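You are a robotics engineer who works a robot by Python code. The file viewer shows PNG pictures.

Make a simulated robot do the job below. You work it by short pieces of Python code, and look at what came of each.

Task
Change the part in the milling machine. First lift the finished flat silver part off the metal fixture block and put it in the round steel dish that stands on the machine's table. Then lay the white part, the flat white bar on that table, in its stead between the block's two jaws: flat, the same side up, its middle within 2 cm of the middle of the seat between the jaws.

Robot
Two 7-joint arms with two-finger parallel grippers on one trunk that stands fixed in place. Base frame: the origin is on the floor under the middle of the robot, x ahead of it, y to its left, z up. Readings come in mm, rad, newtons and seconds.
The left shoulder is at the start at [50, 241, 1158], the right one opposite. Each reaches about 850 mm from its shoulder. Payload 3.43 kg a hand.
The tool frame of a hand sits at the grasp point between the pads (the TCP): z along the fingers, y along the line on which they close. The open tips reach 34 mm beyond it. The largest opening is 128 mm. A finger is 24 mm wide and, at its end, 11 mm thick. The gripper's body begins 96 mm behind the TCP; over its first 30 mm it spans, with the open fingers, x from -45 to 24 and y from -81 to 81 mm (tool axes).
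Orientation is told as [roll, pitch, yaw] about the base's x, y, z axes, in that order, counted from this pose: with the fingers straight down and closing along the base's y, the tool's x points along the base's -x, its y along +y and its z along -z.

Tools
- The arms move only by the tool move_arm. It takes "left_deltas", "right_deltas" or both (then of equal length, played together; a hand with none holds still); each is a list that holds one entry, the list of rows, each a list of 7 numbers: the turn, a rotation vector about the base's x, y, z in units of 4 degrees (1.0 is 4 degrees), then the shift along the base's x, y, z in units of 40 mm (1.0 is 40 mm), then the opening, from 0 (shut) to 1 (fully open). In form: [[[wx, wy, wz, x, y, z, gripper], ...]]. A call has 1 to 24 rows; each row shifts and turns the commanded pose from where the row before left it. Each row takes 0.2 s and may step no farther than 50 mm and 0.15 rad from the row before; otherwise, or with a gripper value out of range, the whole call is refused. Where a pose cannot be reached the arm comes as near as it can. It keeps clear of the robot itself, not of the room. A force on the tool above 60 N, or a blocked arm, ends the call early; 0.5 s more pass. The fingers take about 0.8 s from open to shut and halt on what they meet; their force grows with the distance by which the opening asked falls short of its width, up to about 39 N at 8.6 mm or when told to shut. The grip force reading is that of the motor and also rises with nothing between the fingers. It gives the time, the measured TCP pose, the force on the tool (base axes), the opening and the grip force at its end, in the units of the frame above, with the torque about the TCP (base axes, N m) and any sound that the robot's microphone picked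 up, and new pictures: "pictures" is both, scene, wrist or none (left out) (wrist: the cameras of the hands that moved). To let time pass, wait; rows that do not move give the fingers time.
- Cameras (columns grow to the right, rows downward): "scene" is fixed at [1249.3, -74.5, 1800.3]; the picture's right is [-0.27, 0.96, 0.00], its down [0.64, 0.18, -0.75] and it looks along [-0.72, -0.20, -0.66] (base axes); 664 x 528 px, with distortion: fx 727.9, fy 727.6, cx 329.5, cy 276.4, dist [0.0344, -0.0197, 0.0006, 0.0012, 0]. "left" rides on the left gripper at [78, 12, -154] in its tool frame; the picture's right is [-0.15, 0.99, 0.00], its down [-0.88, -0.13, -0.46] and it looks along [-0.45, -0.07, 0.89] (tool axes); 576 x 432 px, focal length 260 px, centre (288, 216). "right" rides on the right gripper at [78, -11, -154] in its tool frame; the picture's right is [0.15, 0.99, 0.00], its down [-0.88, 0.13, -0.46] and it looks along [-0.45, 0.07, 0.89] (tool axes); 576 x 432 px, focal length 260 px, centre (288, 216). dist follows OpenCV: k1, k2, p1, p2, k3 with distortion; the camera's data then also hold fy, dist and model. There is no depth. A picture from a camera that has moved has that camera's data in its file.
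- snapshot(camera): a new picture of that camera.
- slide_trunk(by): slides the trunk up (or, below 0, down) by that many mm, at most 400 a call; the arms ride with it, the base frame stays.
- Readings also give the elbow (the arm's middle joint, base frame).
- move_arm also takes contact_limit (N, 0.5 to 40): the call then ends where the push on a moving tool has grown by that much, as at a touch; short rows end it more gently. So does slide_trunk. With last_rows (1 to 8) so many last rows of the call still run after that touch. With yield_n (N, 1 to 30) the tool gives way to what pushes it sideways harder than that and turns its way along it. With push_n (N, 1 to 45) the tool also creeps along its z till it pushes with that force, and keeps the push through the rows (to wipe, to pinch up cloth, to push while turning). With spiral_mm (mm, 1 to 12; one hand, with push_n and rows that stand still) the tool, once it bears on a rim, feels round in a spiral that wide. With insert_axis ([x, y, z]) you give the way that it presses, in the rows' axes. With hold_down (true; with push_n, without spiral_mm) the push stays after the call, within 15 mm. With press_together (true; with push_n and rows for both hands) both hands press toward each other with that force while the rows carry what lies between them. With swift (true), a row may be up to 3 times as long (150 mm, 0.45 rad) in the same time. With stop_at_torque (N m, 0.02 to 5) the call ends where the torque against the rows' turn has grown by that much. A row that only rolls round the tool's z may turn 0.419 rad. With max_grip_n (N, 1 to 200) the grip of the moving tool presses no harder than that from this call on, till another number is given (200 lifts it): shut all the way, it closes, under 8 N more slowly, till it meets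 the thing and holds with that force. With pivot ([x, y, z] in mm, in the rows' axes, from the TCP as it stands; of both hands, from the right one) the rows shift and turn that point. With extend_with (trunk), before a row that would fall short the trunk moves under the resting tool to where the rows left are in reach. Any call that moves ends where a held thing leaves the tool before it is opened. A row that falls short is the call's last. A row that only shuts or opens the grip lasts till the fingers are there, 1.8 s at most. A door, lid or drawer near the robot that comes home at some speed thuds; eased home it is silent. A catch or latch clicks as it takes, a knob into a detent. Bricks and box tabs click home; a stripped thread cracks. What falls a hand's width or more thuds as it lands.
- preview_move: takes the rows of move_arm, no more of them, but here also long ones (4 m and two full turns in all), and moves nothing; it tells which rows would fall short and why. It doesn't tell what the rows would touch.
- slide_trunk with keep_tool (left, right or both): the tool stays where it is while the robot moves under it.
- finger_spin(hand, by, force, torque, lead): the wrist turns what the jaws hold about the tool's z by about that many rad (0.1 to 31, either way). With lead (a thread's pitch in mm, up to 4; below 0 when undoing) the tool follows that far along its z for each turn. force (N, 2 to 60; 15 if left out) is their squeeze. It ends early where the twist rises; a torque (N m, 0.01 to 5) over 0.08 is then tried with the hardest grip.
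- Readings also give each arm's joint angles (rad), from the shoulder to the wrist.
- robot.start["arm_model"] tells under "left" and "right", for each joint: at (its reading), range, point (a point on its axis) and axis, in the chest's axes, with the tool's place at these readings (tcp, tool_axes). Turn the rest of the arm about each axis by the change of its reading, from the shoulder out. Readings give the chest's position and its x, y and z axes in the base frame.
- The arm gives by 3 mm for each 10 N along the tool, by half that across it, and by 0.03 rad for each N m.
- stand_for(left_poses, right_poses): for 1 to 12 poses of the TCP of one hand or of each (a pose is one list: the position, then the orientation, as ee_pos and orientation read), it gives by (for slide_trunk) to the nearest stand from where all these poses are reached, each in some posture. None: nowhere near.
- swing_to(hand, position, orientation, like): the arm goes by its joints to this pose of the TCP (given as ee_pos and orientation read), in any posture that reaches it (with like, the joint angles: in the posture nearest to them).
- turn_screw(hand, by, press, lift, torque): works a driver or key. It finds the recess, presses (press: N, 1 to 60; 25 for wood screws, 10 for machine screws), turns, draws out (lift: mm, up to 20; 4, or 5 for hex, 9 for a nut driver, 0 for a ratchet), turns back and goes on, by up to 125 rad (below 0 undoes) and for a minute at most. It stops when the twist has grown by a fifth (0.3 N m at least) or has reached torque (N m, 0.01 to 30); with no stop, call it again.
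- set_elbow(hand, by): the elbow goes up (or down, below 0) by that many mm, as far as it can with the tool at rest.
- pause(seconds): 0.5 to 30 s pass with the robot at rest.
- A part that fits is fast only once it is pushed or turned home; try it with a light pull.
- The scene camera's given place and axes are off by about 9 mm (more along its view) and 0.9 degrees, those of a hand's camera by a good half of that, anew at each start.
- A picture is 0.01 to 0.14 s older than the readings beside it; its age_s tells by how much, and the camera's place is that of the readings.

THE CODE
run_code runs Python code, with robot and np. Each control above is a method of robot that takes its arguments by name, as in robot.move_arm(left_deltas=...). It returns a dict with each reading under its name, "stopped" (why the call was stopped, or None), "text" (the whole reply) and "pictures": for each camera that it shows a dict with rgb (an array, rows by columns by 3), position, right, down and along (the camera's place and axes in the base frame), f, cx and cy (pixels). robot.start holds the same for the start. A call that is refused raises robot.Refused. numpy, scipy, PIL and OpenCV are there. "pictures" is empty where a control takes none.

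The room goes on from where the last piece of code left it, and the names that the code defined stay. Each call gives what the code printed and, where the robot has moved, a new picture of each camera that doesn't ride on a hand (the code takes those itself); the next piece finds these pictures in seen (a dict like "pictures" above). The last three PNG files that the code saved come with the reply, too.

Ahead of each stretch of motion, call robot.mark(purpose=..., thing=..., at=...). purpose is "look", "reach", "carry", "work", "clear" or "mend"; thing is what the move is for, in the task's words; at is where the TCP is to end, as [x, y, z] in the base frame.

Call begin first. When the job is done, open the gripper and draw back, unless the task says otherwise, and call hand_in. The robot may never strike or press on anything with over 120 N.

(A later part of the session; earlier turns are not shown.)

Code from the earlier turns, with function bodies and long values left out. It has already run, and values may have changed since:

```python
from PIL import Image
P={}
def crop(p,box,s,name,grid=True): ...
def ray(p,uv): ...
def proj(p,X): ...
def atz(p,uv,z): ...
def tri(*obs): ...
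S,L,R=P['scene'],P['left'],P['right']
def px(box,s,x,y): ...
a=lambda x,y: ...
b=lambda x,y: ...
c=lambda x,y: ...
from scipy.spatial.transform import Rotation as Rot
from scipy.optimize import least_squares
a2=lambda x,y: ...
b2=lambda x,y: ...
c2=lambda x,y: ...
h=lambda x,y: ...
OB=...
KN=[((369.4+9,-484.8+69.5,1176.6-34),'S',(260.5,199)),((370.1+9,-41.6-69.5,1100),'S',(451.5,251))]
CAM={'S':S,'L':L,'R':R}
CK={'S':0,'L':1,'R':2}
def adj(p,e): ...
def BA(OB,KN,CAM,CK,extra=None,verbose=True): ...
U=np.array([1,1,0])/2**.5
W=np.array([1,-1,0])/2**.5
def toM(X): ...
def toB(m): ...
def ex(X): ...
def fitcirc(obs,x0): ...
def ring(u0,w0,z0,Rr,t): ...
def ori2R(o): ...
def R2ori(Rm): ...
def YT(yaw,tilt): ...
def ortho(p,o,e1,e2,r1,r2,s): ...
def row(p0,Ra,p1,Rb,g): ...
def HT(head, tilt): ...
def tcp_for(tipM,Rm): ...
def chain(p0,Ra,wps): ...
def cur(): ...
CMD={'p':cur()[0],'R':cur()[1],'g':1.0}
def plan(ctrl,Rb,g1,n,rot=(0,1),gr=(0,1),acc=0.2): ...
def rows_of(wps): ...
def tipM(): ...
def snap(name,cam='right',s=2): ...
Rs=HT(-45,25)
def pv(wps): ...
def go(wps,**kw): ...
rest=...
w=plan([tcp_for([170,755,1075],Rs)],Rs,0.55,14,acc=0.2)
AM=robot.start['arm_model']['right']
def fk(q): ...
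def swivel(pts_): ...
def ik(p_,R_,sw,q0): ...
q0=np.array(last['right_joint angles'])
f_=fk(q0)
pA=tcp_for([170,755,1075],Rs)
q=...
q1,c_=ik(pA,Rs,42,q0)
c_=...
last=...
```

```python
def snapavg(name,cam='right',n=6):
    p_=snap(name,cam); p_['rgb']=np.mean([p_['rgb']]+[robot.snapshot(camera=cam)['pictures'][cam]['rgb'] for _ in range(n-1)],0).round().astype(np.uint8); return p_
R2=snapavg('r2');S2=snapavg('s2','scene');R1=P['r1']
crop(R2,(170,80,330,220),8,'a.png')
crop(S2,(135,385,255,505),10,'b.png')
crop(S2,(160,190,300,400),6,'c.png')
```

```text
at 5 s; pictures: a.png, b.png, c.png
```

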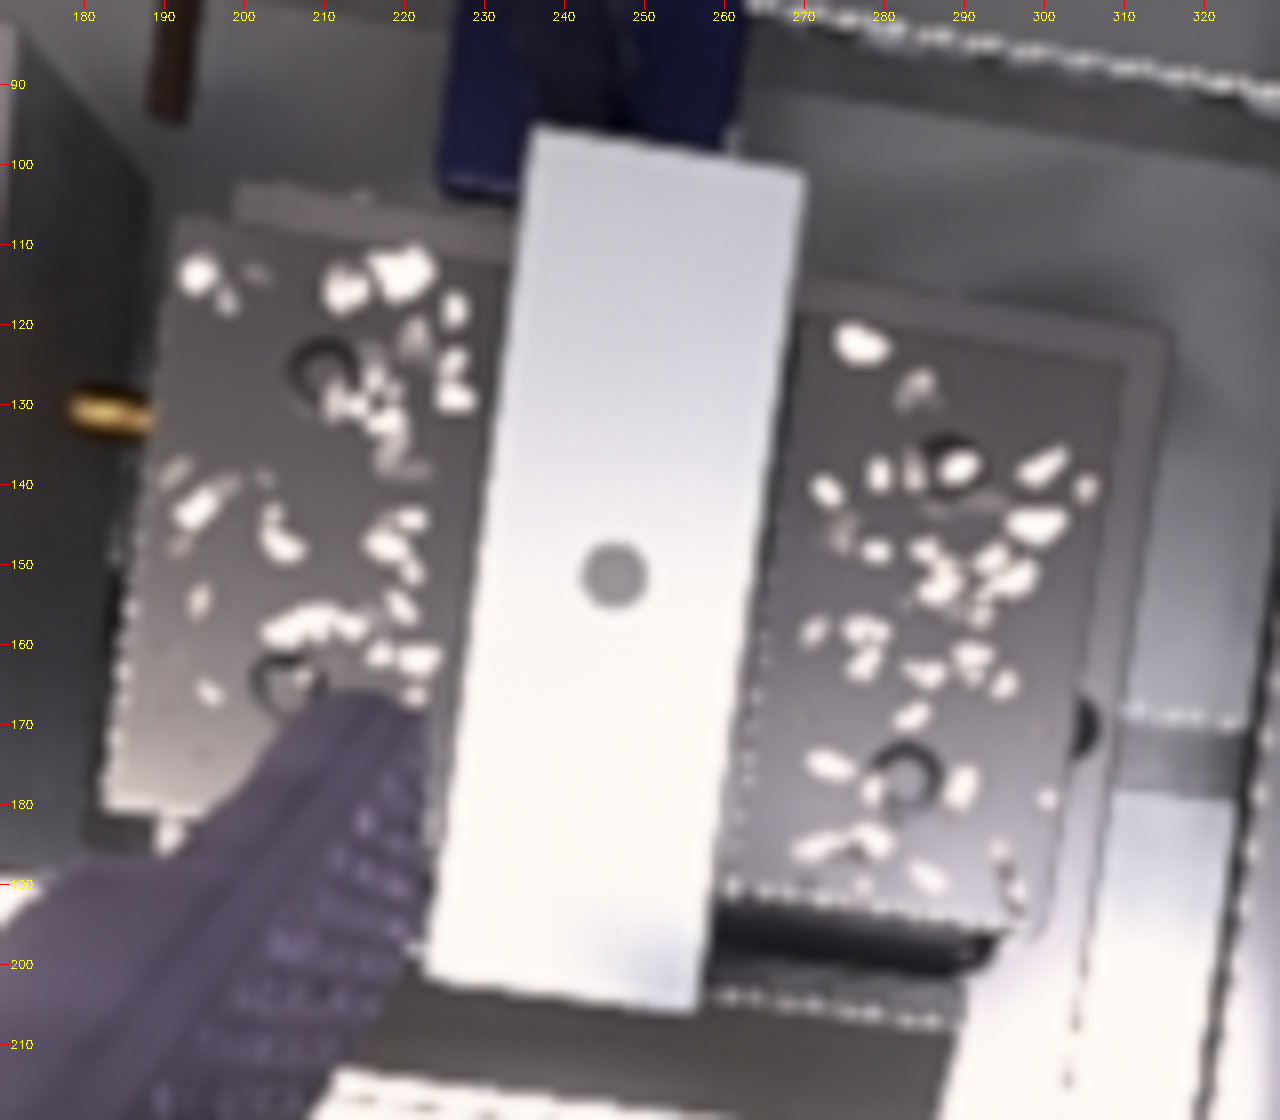

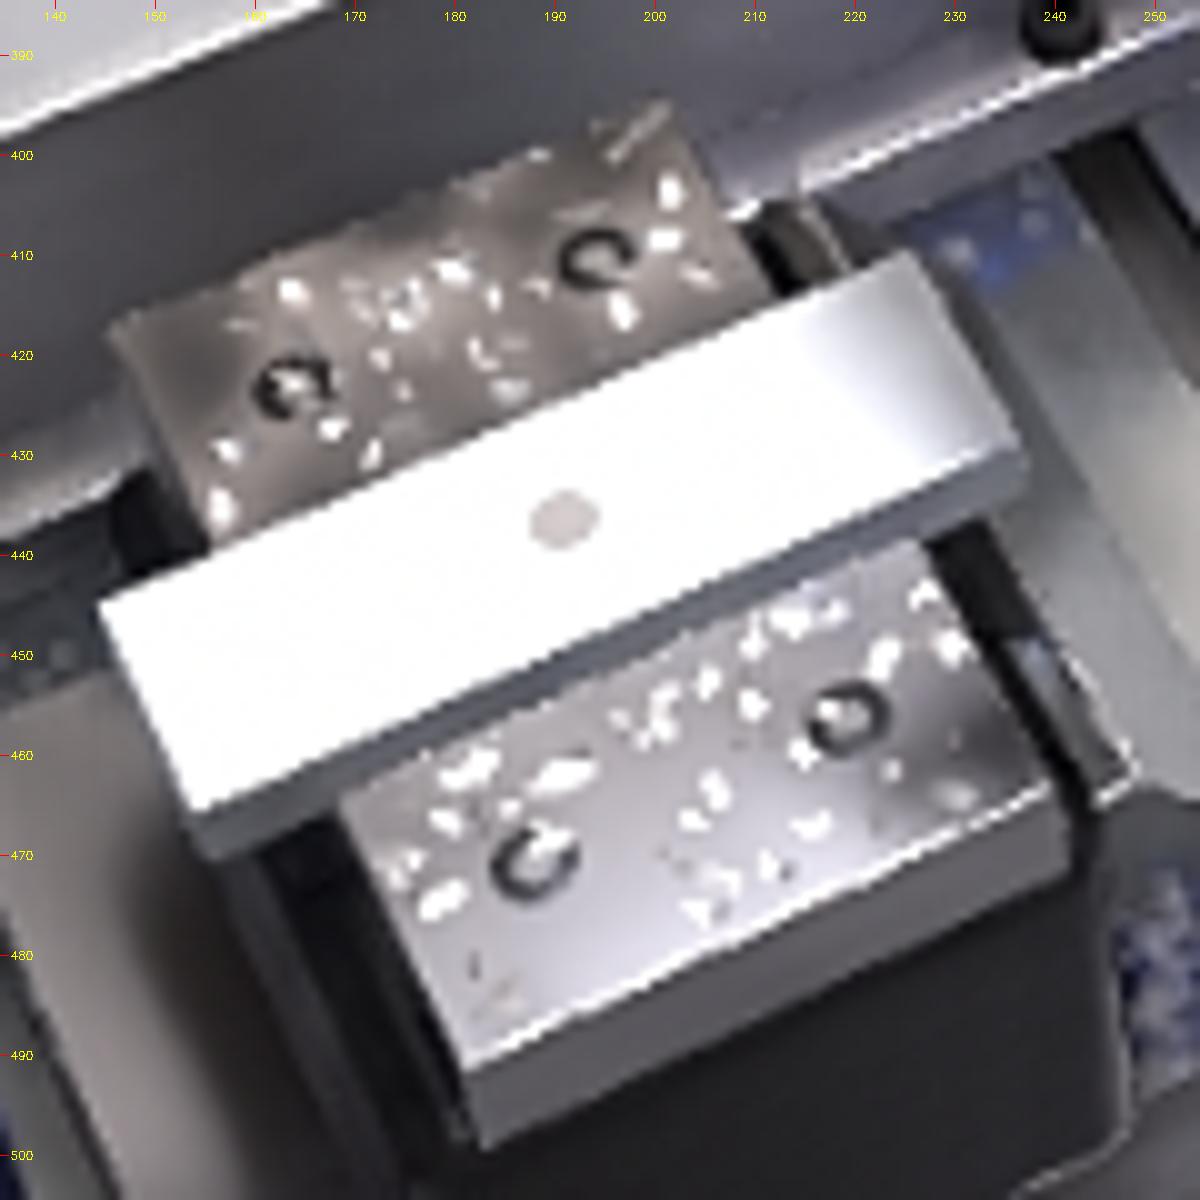

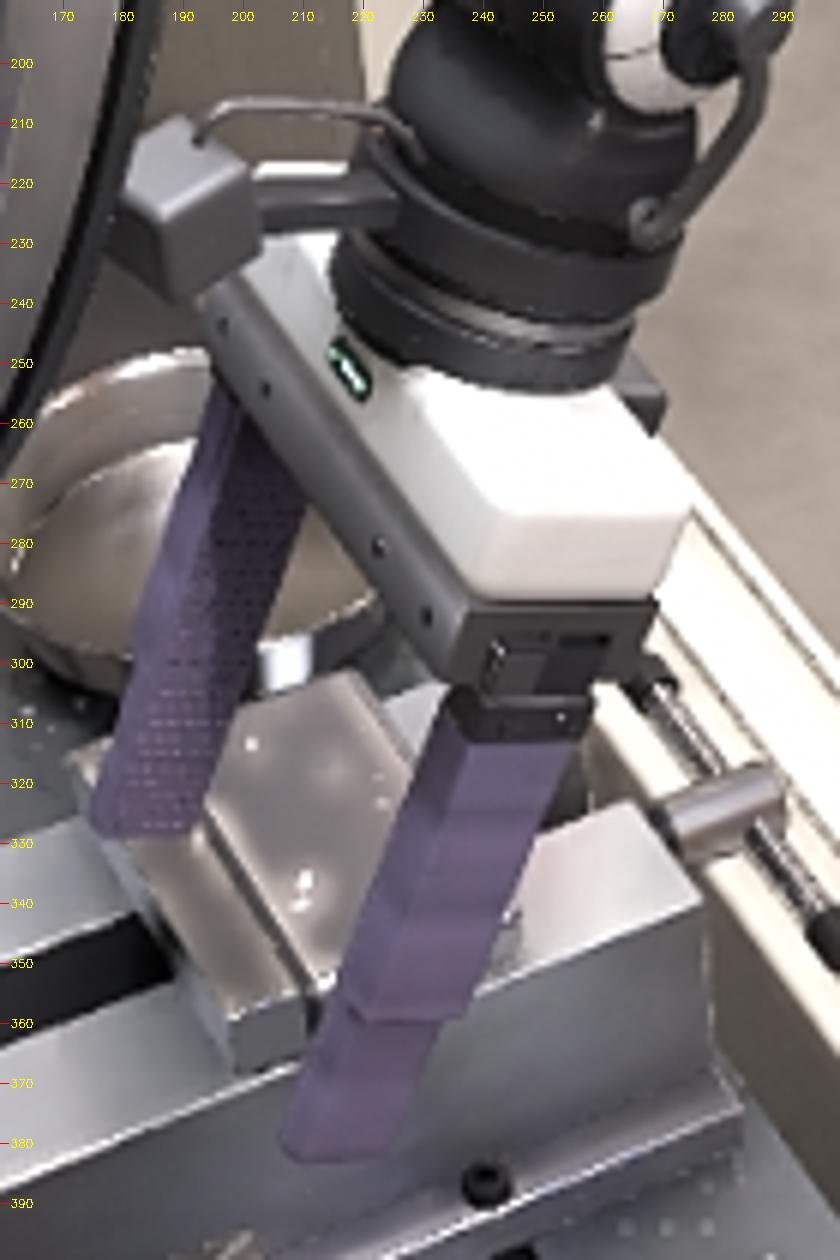

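```python
ra=lambda x,y:px((170,80),8,x,y); sb=lambda x,y:px((135,385),10,x,y); sc=lambda x,y:px((160,190),6,x,y)
CAM.update(R1=R1,R2=R2);CK.update(R1=2,R2=2)
def blob(p,uv,rad=6,dark=True):
    g=p['rgb'].astype(float).mean(2);u,v=uv
    for _ in range(3):
        yy,xx=np.mgrid[:g.shape[0],:g.shape[1]];m=(xx-u)**2+(yy-v)**2<=rad**2
        val=g[m] if dark else -g[m];lo,hi=np.percentile(val,15),np.percentile(val,80);w_=np.clip((hi-val)/(hi-lo)*2-.5,0,1)
        u,v=(xx[m]@w_)/w_.sum(),(yy[m]@w_)/w_.sum()
    return (u,v)
for n,r_,s_ in [('sPP',(533,124),(196,812)),('sMP',(808,174),(97,603)),('sMM',(696,1012),(910,251)),('sPM',(424,977),(1019,438)),('dot',(614,575),(564,519)),
 ('kPP',(324,372),(535,862)),('kPM',(286,684),(848,718)),('kMP',(948,467),(293,387)),('kMM',(906,777),(598,259)),
 ('jPP',(176,213),(466,1066)),('jPM',(103,806),(1054,786)),('jMP',(1127,365),(107,330)),('jMM',(1040,935),(665,98)),
 ('c5',(862,343),(220,507)),('c6',(1037,524),(293,290)),('c7',(828,765),(623,313)),('c8',(828,491),(331,428))]:
    OB[n]=[('S',sb(*s_)),('R2',ra(*r_))]
OB['screwV'].append(('R2',blob(R2,h(643,510))))
OB['screwV2']=[('S',c2(356,1090)),('R2',blob(R2,h(689,185)))]
OB['screwV3']=[('R',b(242,270)),('R1',blob(R1,h(610,260)))]
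OB['hole']=[('S',c2(272,893)),('R1',blob(R1,h(214,311),5)),('R2',blob(R2,h(775,122)))]
OB['screwF']=[('S',c2(498,611)),('R1',blob(R1,h(483,101),7)),('R2',blob(R2,h(930,388),7))]
OB['screwF2']=[('R',blob(R,h(299,277))),('R2',blob(R2,h(1034,404),7))]
OB['dishC'].append(('R1',h(717,69)))
OB['knob1'].append(('R1',h(752,315)));OB['chip4'].append(('R1',h(553,104)))
t2,M2=R2['tcp'],R2['Rm']
KN+= [(t2+M2@[12,51.15,34],'S',sc(110,838)),(t2+M2@[-12,51.15,34],'S',sc(192,836)),(t2+M2@[12,-62.15,34],'S',sc(300,1160)),(t2+M2@[-12,-62.15,34],'S',sc(388,1157))]
E,X,C=BA(OB,KN,CAM,CK,ex)
Image.fromarray(np.vstack([np.hstack([ortho(C[k],P[k.lower()]['tcp']+P[k.lower()]['Rm'][:,1]*sy*51.15,P[k.lower()]['Rm'][:,0],P[k.lower()]['Rm'][:,2],(-35,35),(-10,50),7) for sy in(-1,1)]) for k in('R1','R2')])).save('a.png')
```

```text
cost 37.495521074770124
[[ 3.8  5.1 -9.1]
 [ 2.  -1.7 13.1]
 [-1.2  1.1  2.3]] [[0.1, 0.39, 0.27], [0.26, 0.46, 0.15], [-0.47, 0.12, -0.1]]
bar1 [ 567.8 -356.2  871.1] [149.6 653.4 871.1] [('S', [-0.3, -0.2]), ('R', [0.4, 0.2])]
bar2 [ 541.4 -329.8  871.1] [149.6 616.  871.1] [('S', [-0.3, 0.0]), ('R', [0.4, -0.1])]
bar3 [ 625.8 -244.7  871.2] [269.5 615.6 871.2] [('S', [0.1, 0.3]), ('R', [-0.0, -0.2]), ('L', [-0.2, -0.1])]
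bar4 [ 653.  -271.   871.1] [270.1 653.4 871.1] [('S', [-0.3, -0.1]), ('R', [0.2, -0.1]), ('L', [0.3, 0.1])]
screwV [ 542.7 -410.7  879. ] [ 93.4 674.1 879. ] [('S', [-0.1, -0.3]), ('L', [-0.2, -0.3]), ('R2', [-0.6, -0.2])]
screwC [ 723.1 -230.2  872.3] [348.5 674.1 872.3] [('S', [-0.0, -0.0]), ('L', [0.0, -0.0])]
vN [ 485.1 -363.8  944.2] [ 85.7 600.3 944.2] [('S', [0.2, -0.0]), ('L', [-0.1, 0.2])]
vN2 [ 454.1 -395.5  944.3] [ 41.4 600.8 944.3] [('S', [0.1, 0.2]), ('L', [-0.1, -0.1])]
vF2 [ 433.  -416.2  944.2] [ 11.9 600.5 944.2] [('S', [0.2, -0.1]), ('L', [0.0, -0.2]), ('R', [-0.3, 0.3])]
vF [ 404.  -446.2  944.3] [-29.8 601.2 944.3] [('S', [-0.1, 0.1]), ('L', [0.1, -0.1]), ('R', [-0.0, -0.0])]
knob1 [ 370.9 -420.6  907.9] [-35.2 559.7 907.9] [('S', [-0.1, 0.0]), ('L', [-0.1, 0.4]), ('R', [0.1, 0.0]), ('R1', [0.4, 0.1])]
knob2 [ 456.6 -334.8  908.2] [ 86.2 559.6 908.2] [('S', [0.1, -0.0]), ('L', [0.4, 0.4]), ('R', [-0.4, -0.8])]
dishC [ 319.7 -586.2  870. ] [-188.4  640.6  870. ] [('S', [-0.0, -0.2]), ('R', [-0.3, -0.3]), ('R1', [-0.2, 0.5])]
chip1 [ 480.  -494.9  965.2] [-10.5 689.3 965.2] [('S', [0.2, 0.0]), ('R', [-0.2, 0.0])]
chip2 [ 492.9 -452.3  965.5] [ 28.8 668.3 965.5] [('R', [-0.0, 0.1]), ('L', [-0.0, -0.1])]
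chip3 [ 524.4 -461.   965.7] [ 44.8 696.7 965.7] [('S', [0.0, -0.2]), ('R', [-0.2, 0.3]), ('L', [0.1, -0.2])]
chip4 [ 433.4 -630.8  859.1] [-139.6  752.5  859.1] [('S', [-0.3, -0.1]), ('R', [-0.0, 0.0]), ('R1', [0.2, 0.2])]
sPP [ 775.  -438.5  975.5] [238.  858.1 975.5] [('S', [-0.3, -0.1]), ('R2', [-0.2, 0.2])]
sMP [ 747.4 -466.1  974.5] [198.9 858.  974.5] [('S', [-0.1, -0.0]), ('R2', [-0.0, 0.1])]
sMM [ 662.4 -381.   974.2] [198.9 737.8 974.2] [('S', [0.0, -0.0]), ('R2', [0.0, -0.0])]
sPM [ 689.8 -353.6  975.7] [237.7 737.8 975.7] [('S', [0.4, -0.1]), ('R2', [0.1, -0.3])]
dot [ 718.7 -409.7  975.4] [218.5 797.9 975.4] [('S', [0.1, 0.0]), ('R2', [0.0, -0.0])]
kPP [ 767.1 -394.1  969.6] [263.8 821.1 969.6] [('S', [-0.2, -0.0]), ('R2', [-0.1, 0.1])]
kPM [ 735.4 -362.4  969.6] [263.7 776.3 969.6] [('S', [-0.2, 0.0]), ('R2', [-0.1, 0.2])]
kMP [ 703.6 -458.4  969.1] [173.4 821.6 969.1] [('S', [-0.1, -0.0]), ('R2', [-0.1, 0.1])]
kMM [ 671.3 -426.2  968.6] [173.4 776.  968.6] [('S', [-0.2, 0.0]), ('R2', [-0.1, 0.2])]
jPP [ 797.3 -390.9  968.6] [287.4 840.2 968.6] [('S', [-0.3, -0.0]), ('R2', [-0.1, 0.2])]
jPM [ 737.6 -331.3  968.9] [287.3 755.8 968.9] [('S', [0.3, -0.1]), ('R2', [0.1, -0.3])]
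jMP [ 700.1 -489.   967.4] [149.3 840.8 967.4] [('S', [-0.2, -0.0]), ('R2', [-0.1, 0.1])]
jMM [ 640.8 -428.3  968. ] [150.3 756.  968. ] [('S', [0.0, -0.0]), ('R2', [0.0, -0.0])]
c5 [ 725.2 -459.1  969.4] [188.2 837.4 969.4] [('S', [0.0, 0.0]), ('R2', [0.0, -0.0])]
c6 [ 689.2 -464.   971. ] [159.2 815.4 971. ] [('S', [0.4, 0.1]), ('R2', [0.2, -0.2])]
c7 [ 679.7 -418.2  969.2] [184.9 776.3 969.2] [('S', [0.1, -0.0]), ('R2', [0.0, -0.1])]
c8 [ 710.8 -442.6  974.1] [189.7 815.6 974.1] [('S', [3.8, 0.1]), ('R2', [0.5, -0.9])]
screwV2 [ 721.4 -587.   878.6] [ 95.1 925.2 878.6] [('S', [0.0, 0.0]), ('R2', [0.0, -0.0])]
screwV3 [ 446.7 -507.1  883. ] [-42.7 674.4 883. ] [('R', [-0.2, -0.0]), ('R1', [0.1, 0.2])]
hole [ 705.7 -607.9  968.9] [ 69.2 928.8 968.9] [('S', [0.0, 0.1]), ('R1', [0.0, 0.1]), ('R2', [0.1, -0.0])]
screwF [ 479.  -652.8  877.2] [-122.9  800.3  877.2] [('S', [0.1, 0.4]), ('R1', [-0.1, 0.1]), ('R2', [0.4, 0.2])]
screwF2 [ 415.8 -715.9  877. ] [-212.2  800.2  877. ] [('R', [-0.0, 0.0]), ('R2', [-0.0, 0.0])]
[ 0.4 -1.2]
[0.2 0.1]
[-1.4  0.5]
[0.5 0.3]
[-1.2  1.4]
[0.5 0.5]
at 5 s; pictures: a.png
```

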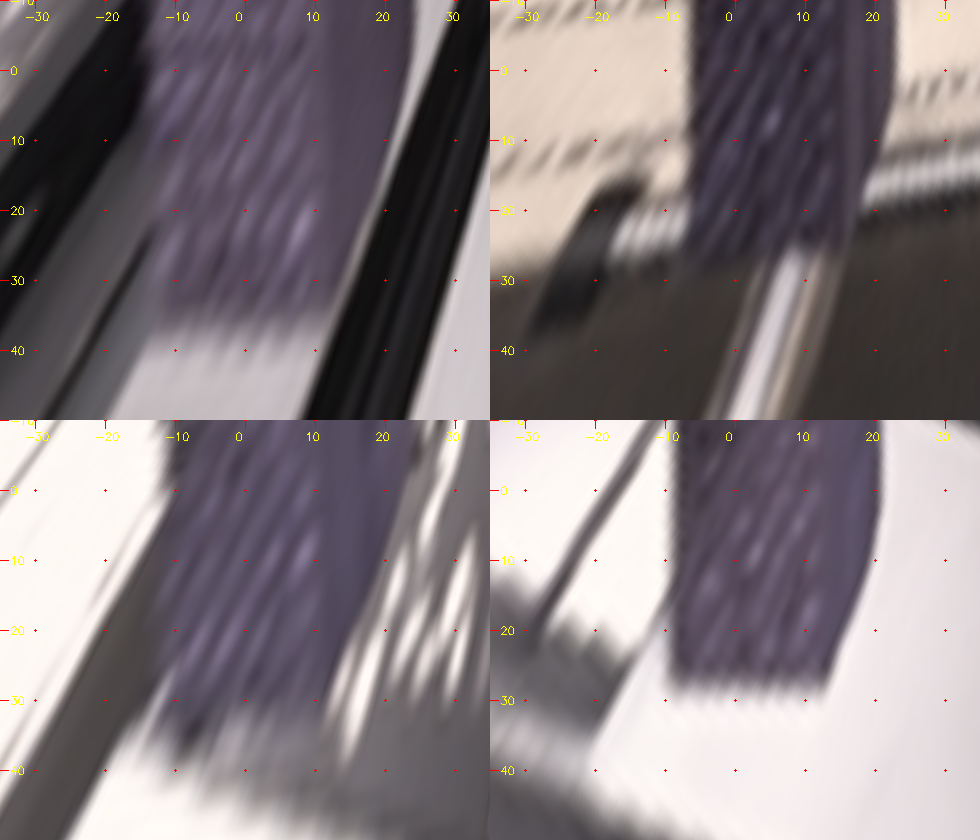

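```python
OB.pop('c8')
print([toM(atz(C['S'],sb(*q),968.5)) for q in [(337,795),(915,545)]])
w=plan([tcp_for([218.5,803,1040],Rs),tcp_for([218.5,805,997],Rs)],Rs,54/128,8,gr=(0,.8),acc=0.35)
print(pv(w+[(tcp_for([218.5,805,972],Rs),Rs,.4)]))
go(w);R3=snapavg('r3');S3=snapavg('s3','scene')
crop(R3,(200,90,380,290),6,'a.png');crop(S3,(135,360,275,505),8,'b.png')
```

```text
[array([240.1, 839.8, 968.5]), array([241.8, 756.5, 968.5])]
every row is in reach
max step mm 21.0 rad 0.0
t: 7.3
right_ee_pos: [714.0, -404.9, 1027.8]
right_orientation: [0.001, 0.432, 2.355]
right_ft_force: [-0.3, -0.2, 0.0]
right_moment: [-0.02, -0.01, 0.0]
right_opening: 54.6
right_grasp_force: 0.1
right_joint angles: [1.82, 0.0, 2.185, 0.384, 0.709, 1.208, 0.51]
right_elbow: [354.5, -260.0, 1224.3]
right joints allow a turn about the tool's z of: [2.443, -3.491]
trunk travel left (down, up): [-330.0, 71.0]
chest position: [-1.0, -0.5, 1157.9]
stopped None tipM [218.5 805.4 996.9] err [ 0.4 -0.3 -0. ]
at 7 s; pictures: scene, s3.png, a.png, b.png
```

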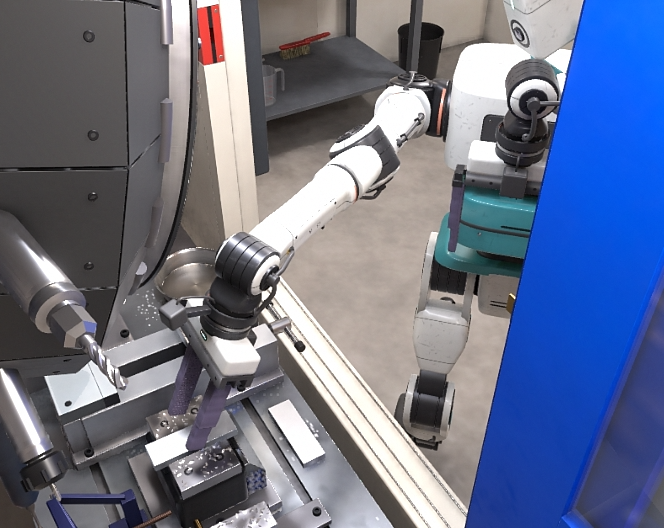

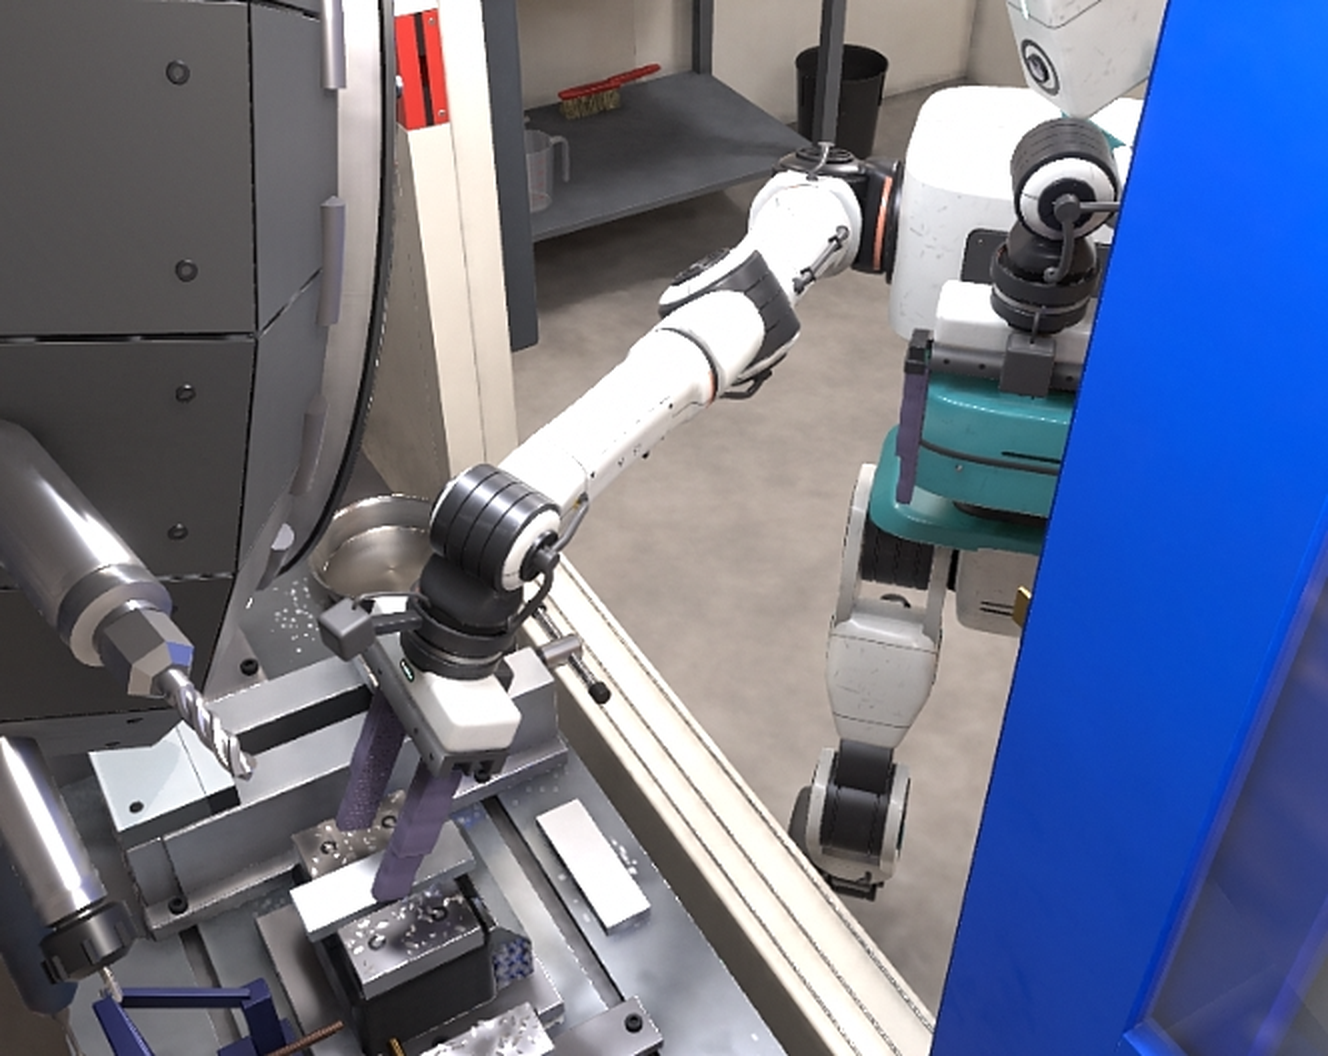

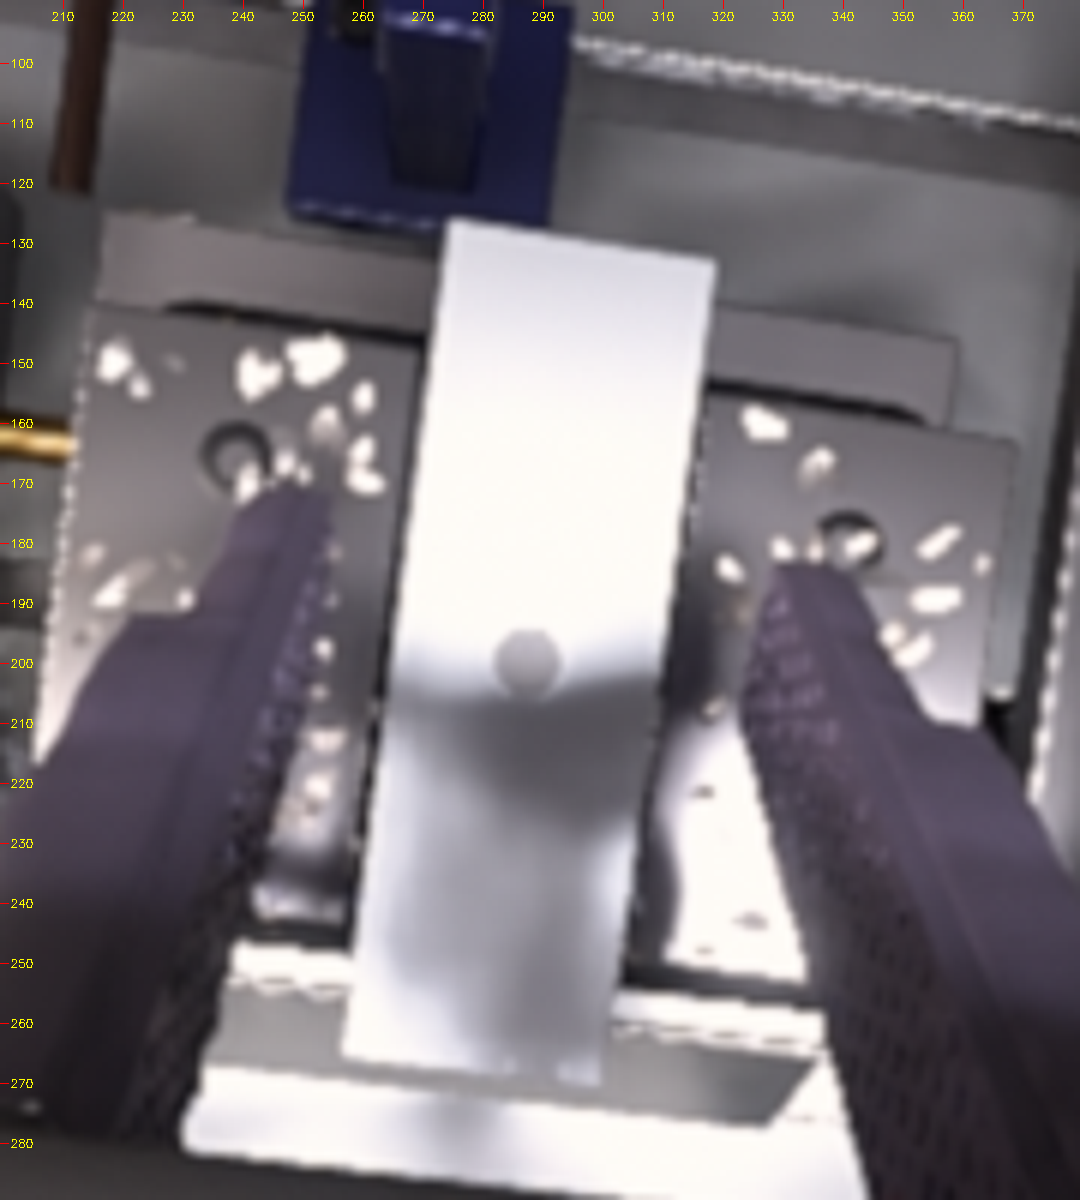

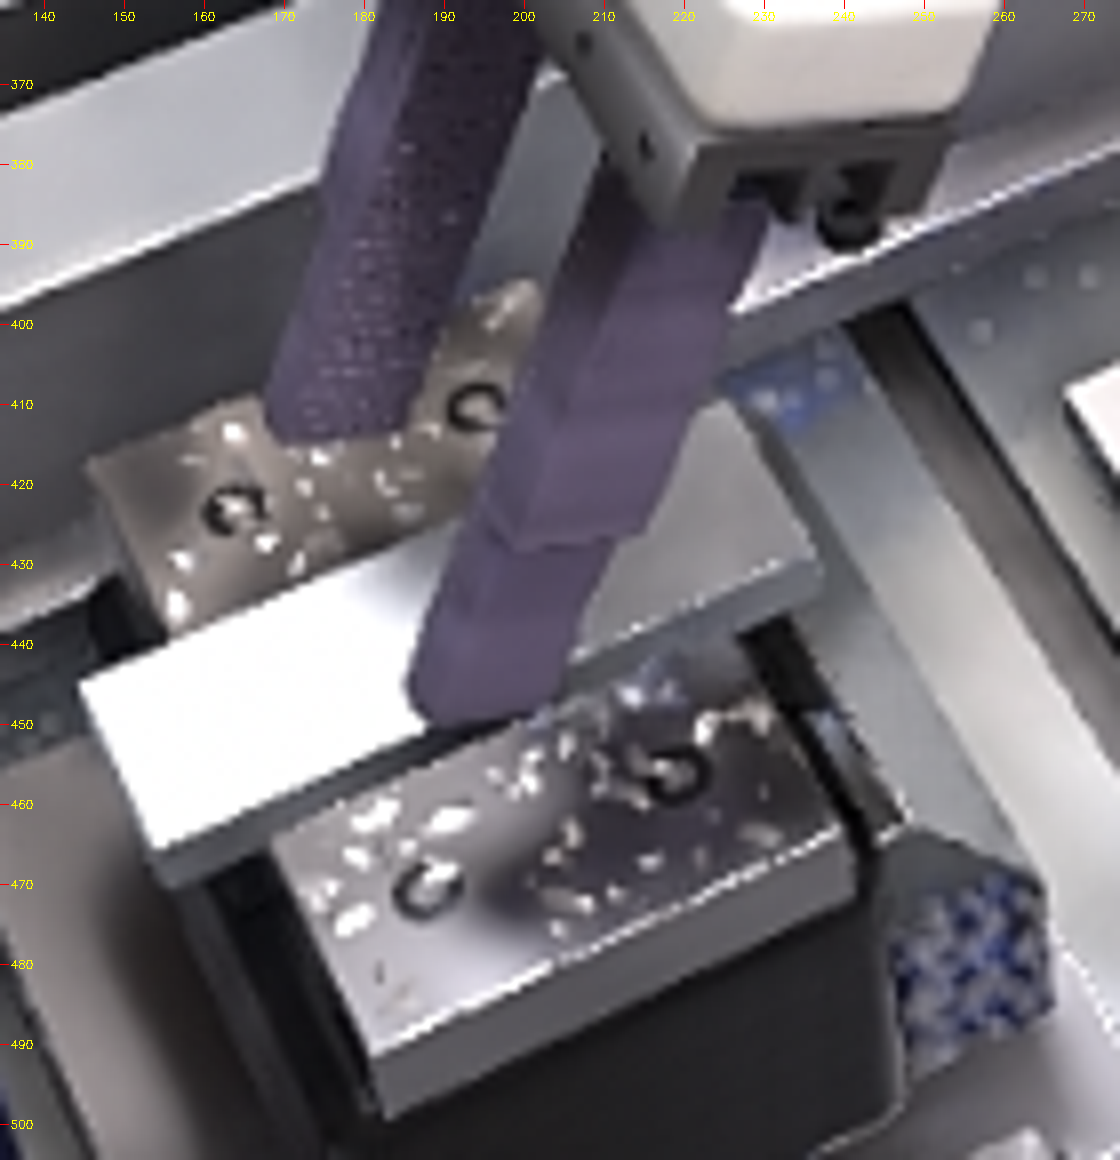

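```python
r3=lambda x,y:px((200,90),6,x,y); s3=lambda x,y:px((135,360),8,x,y)
CAM['R3']=R3;CK['R3']=2
for n,q in [('sPP',(448,218)),('sMP',(717,261)),('sMM',(600,1087)),('sPM',(342,1054)),('dot',(526,663)),('kPP',(237,457)),('kMP',(849,543)),('jPP',(92,303)),('jMP',(1019,444)),('c5',(764,422)),('c6',(936,598))]:
    OB[n].append(('R3',r3(*q)))
t3,M3=R3['tcp'],R3['Rm']
KN+=[(t3+M3@[12,-27.3,34],'R3',r3(332,497)),(t3+M3@[12,27.3,34],'R3',r3(772,565)),(t3+M3@[-12,27.3,34],'R3',r3(740,708)),
     (t3+M3@[12,27.3,34],'S',s3(282,442)),(t3+M3@[-12,27.3,34],'S',s3(405,434)),(t3+M3@[12,-38.3,34],'S',s3(432,728)),(t3+M3@[-12,-38.3,34],'S',s3(556,718))]
def ex2(X): return ex(X)+[(X['dot'][2]-X[k][2])/.3 for k in('sPP','sMP','sMM','sPM')]+[(X['kPP'][2]-X[k][2])/.3 for k in('kMP','kMM','kPM')]+[(X['jPP'][2]-X[k][2])/.3 for k in('jMP','jMM','jPM')]+[(X['screwV'][2]-X[k][2])/.5 for k in('screwV2','screwV3')]
E,X,C=BA(OB,KN,CAM,CK,ex2,verbose=False)
print(E[:,:3],np.degrees(E[:,3:]).round(2).tolist())
for n in 'bar1 bar2 bar3 bar4 dishC chip4 sPP sMP sMM sPM dot kPP kPM kMP kMM jPP jPM jMP jMM'.split(): print(n,toM(X[n]),[ (k,(proj(C[k],X[n])[0]-uv).round(1).tolist()) for k,uv in OB[n]])
for Xk,k,uv in KN: print(k,proj(C[k],np.array(Xk))[0]-uv)
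Image.fromarray(ortho(C['R3'],np.array([0,0,968.5]),U,W,(140,300),(725,870),7)).save('a.png')
```

```text
[[-0.5  6.  -9.1]
 [ 2.1 -1.6 13.5]
 [-3.6  0.7  3.1]] [[0.11, 0.61, 0.43], [0.15, 0.48, 0.31], [-0.43, 0.4, 0.38]]
bar1 [149.7 653.7 871. ] [('S', [-0.2, -0.2]), ('R', [0.4, 0.2])]
bar2 [149.9 616.4 871. ] [('S', [-0.3, 0.0]), ('R', [0.3, -0.0])]
bar3 [269.8 616.5 871.1] [('S', [0.1, 0.3]), ('R', [-0.1, -0.3]), ('L', [-0.2, -0.0])]
bar4 [270.2 654.3 871. ] [('S', [-0.2, -0.1]), ('R', [0.2, -0.2]), ('L', [0.3, 0.1])]
dishC [-188.5  639.1  869.6] [('S', [0.1, -0.3]), ('R', [-0.5, -0.4]), ('R1', [-0.3, 0.6])]
chip4 [-140.4  751.1  858.2] [('S', [-0.1, -0.0]), ('R', [-0.3, -0.0]), ('R1', [0.2, 0.3])]
sPP [237.4 858.8 975.6] [('S', [-0.2, -0.0]), ('R2', [0.1, 0.2]), ('R3', [-0.2, -0.0])]
sMP [198.8 858.4 975.6] [('S', [0.1, -0.2]), ('R2', [-0.0, -0.3]), ('R3', [-0.0, 0.1])]
sMM [199.9 738.8 975.6] [('S', [0.1, 0.0]), ('R2', [-0.1, -0.3]), ('R3', [0.1, 0.2])]
sPM [237.8 739.3 975.6] [('S', [0.1, 0.3]), ('R2', [0.8, -0.6]), ('R3', [-0.3, 0.5])]
dot [218.6 798.6 975.6] [('S', [0.3, 0.1]), ('R2', [0.3, -0.0]), ('R3', [-0.1, -0.1])]
kPP [263.3 822.3 969.9] [('S', [-0.3, -0.0]), ('R2', [0.3, -0.1]), ('R3', [-0.3, 0.2])]
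kPM [263.8 777.4 969.9] [('S', [-0.2, 0.1]), ('R2', [0.0, 0.2])]
kMP [173.3 822.2 969.9] [('S', [-0.1, -0.2]), ('R2', [0.4, -0.2]), ('R3', [-0.4, 0.1])]
kMM [174.  776.6 969.9] [('S', [-0.0, -0.1]), ('R2', [-0.1, -0.0])]
jPP [286.4 841.3 968.8] [('S', [-0.4, -0.2]), ('R2', [0.4, 0.1]), ('R3', [-0.5, 0.1])]
jPM [287.4 757.1 968.9] [('S', [0.4, 0.2]), ('R2', [0.3, -0.2])]
jMP [149.3 840.7 968.8] [('S', [0.2, -0.5]), ('R2', [0.1, 0.0]), ('R3', [-0.2, -0.3])]
jMM [151.1 756.4 968.8] [('S', [0.2, 0.1]), ('R2', [0.1, -0.1])]
S [ 0.1 -1.4]
S [ 0.  -0.6]
S [-1.1  0.5]
S [0.8 0.3]
S [-0.4  1.2]
S [1.2 0.3]
R3 [ 1.4 -1.3]
R3 [-0.1 -2.6]
R3 [-1.3  1.7]
S [-0.7  1.1]
S [-0.1  0.3]
S [-1.5  0.3]
S [-0.6 -0.9]
at 7 s; pictures: a.png
```

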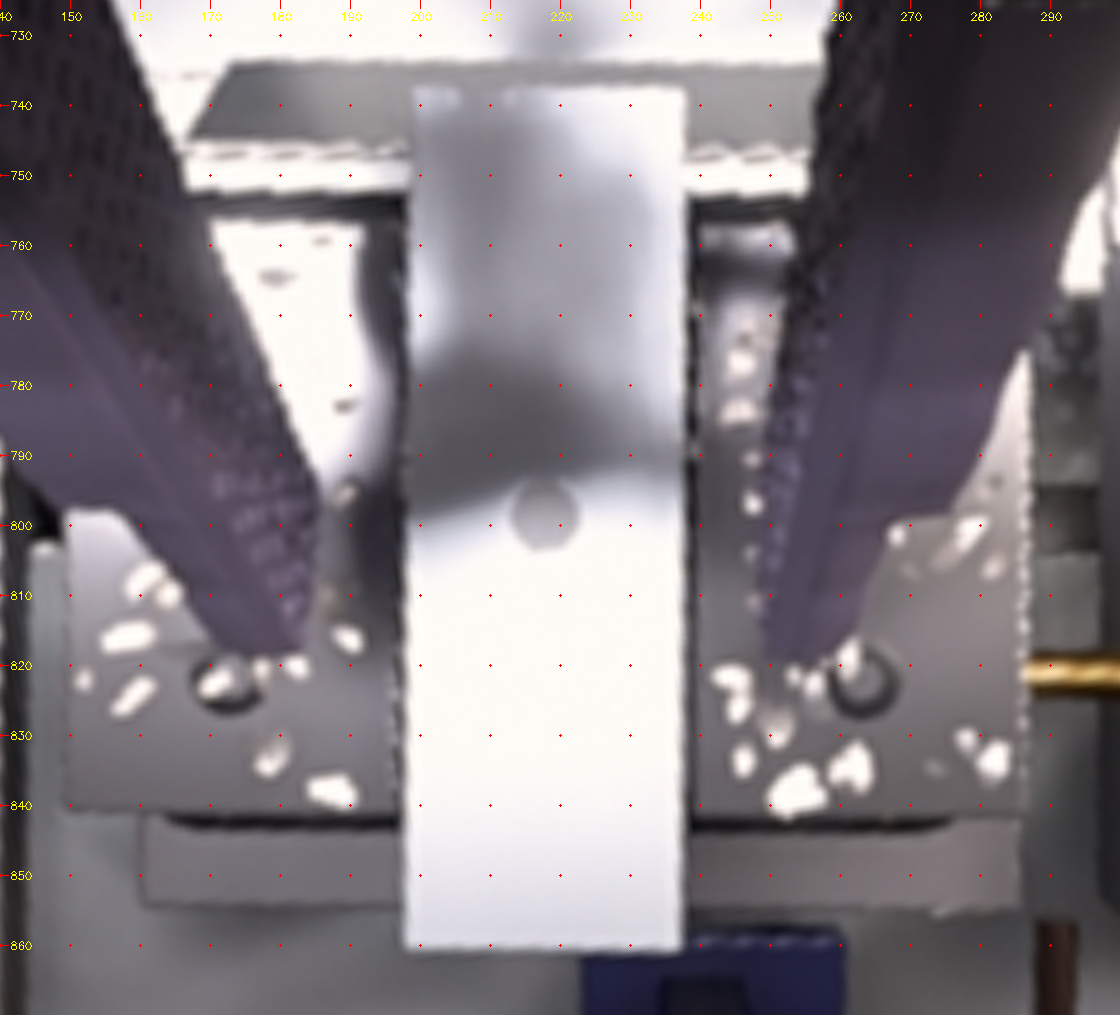

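```python
def line(tips,Rm,g_): return [(tcp_for(t,Rm),Rm,g_) for t in tips]
g_=CMD['g']
r=go(line([[218.5,805.5,z] for z in (993,988,983,979,976.5,975.3,974.5,973.9,973.3,972.8)],Rs,g_),contact_limit=2.5)
R4=snapavg('r4',n=3);S4=snapavg('s4','scene',n=3)
crop(R4,(200,90,380,290),5,'a.png');crop(S4,(135,380,275,505),8,'b.png')
import os
for f in ('r4.png','s4.png'): os.remove(f)
```

```text
max step mm 5.0 rad 0.0
t: 10.2
right_ee_pos: [712.8, -405.1, 1005.8]
right_orientation: [0.001, 0.432, 2.357]
right_ft_force: [0.7, -0.3, 0.0]
right_moment: [-0.01, -0.01, 0.03]
right_opening: 54.6
right_grasp_force: 0.1
right_joint angles: [1.799, -0.019, 2.189, 0.44, 0.723, 1.15, 0.494]
right_elbow: [354.2, -254.0, 1217.9]
right joints allow a turn about the tool's z of: [2.443, -3.491]
trunk travel left (down, up): [-330.0, 71.0]
chest position: [-1.1, -0.4, 1157.9]
stopped in row 10 (right hand): the force on the tool changed by as much as was asked; the commanded pose now lies on the row's line, as far along as the tool got
stopped stopped in row 10 (right hand): the force on the tool changed by as much as was asked; the commanded pose now lies on the row's line, as far along as the tool got tipM [217.6 804.7 974.9] err [-1.1 -0.2  2.2]
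at 10 s; pictures: scene, a.png, b.png
```

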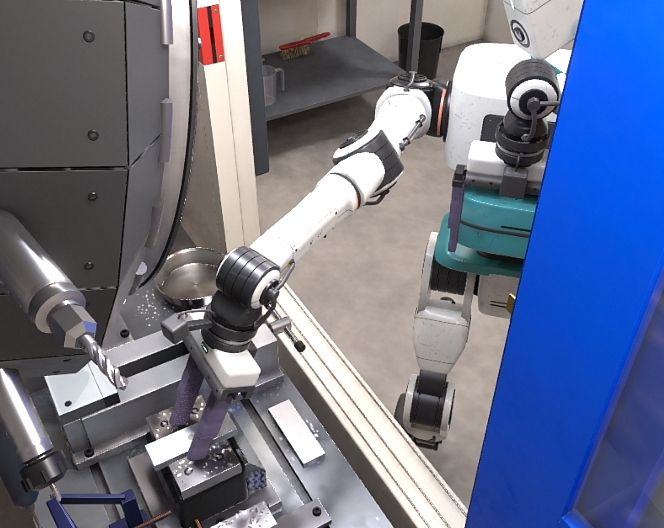

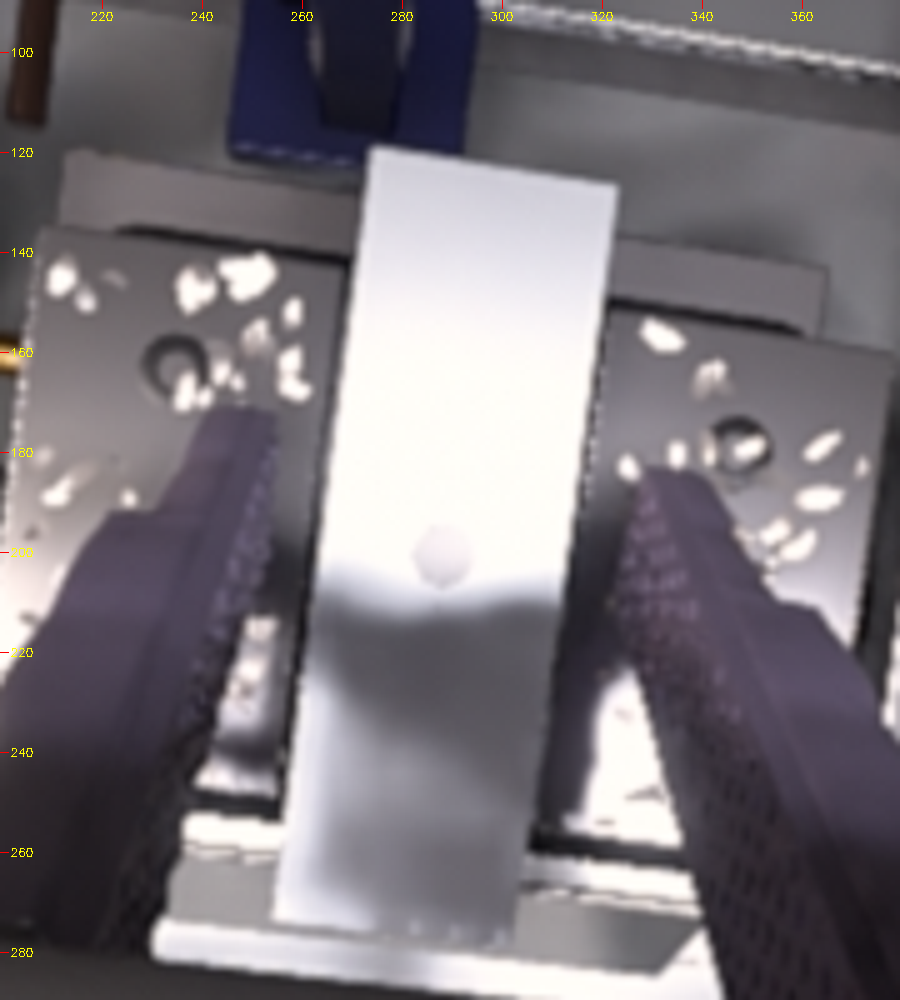

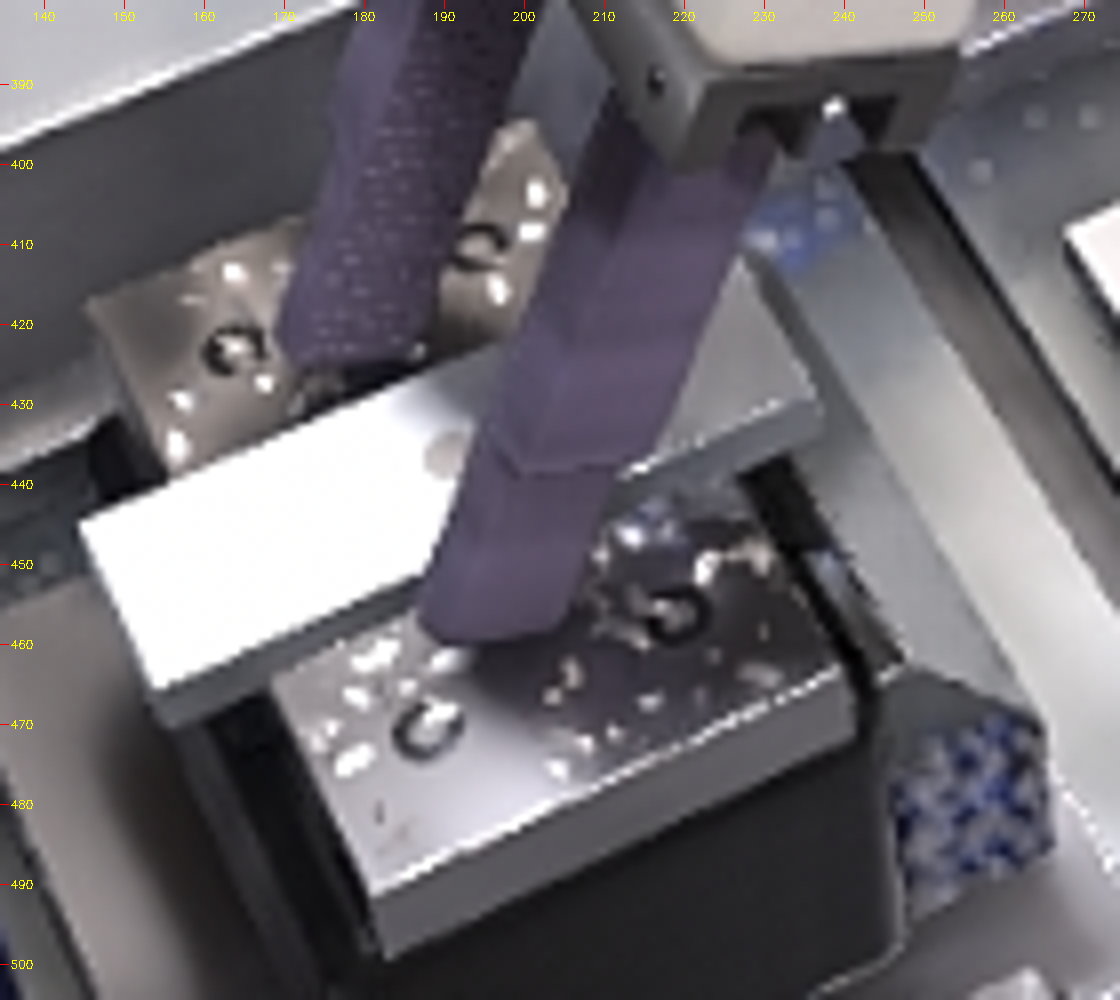

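```python
TOUCH=tipM().copy()
def pics(tag,rb=(200,90,380,290),sbx=(135,360,275,505),n=3,rs=5,ss=7):
    r_=snapavg('r'+tag,n=n);s_=snapavg('s'+tag,'scene',n=n)
    for f in ('r'+tag+'.png','s'+tag+'.png'): os.remove(f)
    crop(r_,rb,rs,'a.png');crop(s_,sbx,ss,'b.png');return r_,s_
r=go([(CMD['p'],CMD['R'],0.0)],max_grip_n=32)
R5,S5=pics('5')
```

```text
max step mm 0.0 rad 0.0
t: 11.2
right_ee_pos: [713.0, -405.2, 1005.8]
right_orientation: [0.003, 0.44, 2.358]
right_ft_force: [-0.5, -1.0, -0.6]
right_mean force: [0.05, 0.19, 0.45]
right_moment: [0.04, -0.02, 0.0]
right_opening: 37.4
right_grasp_force: 30.6
right_joint angles: [1.801, -0.026, 2.185, 0.449, 0.721, 1.143, 0.494]
right_elbow: [357.8, -249.5, 1218.4]
right joints allow a turn about the tool's z of: [2.443, -3.491]
trunk travel left (down, up): [-330.0, 71.0]
chest position: [-1.1, -0.3, 1157.9]
stopped None tipM [217.6 805.2 975. ] err [ 0.2 -0.1  0. ]
at 11 s; pictures: scene, a.png, b.png
```

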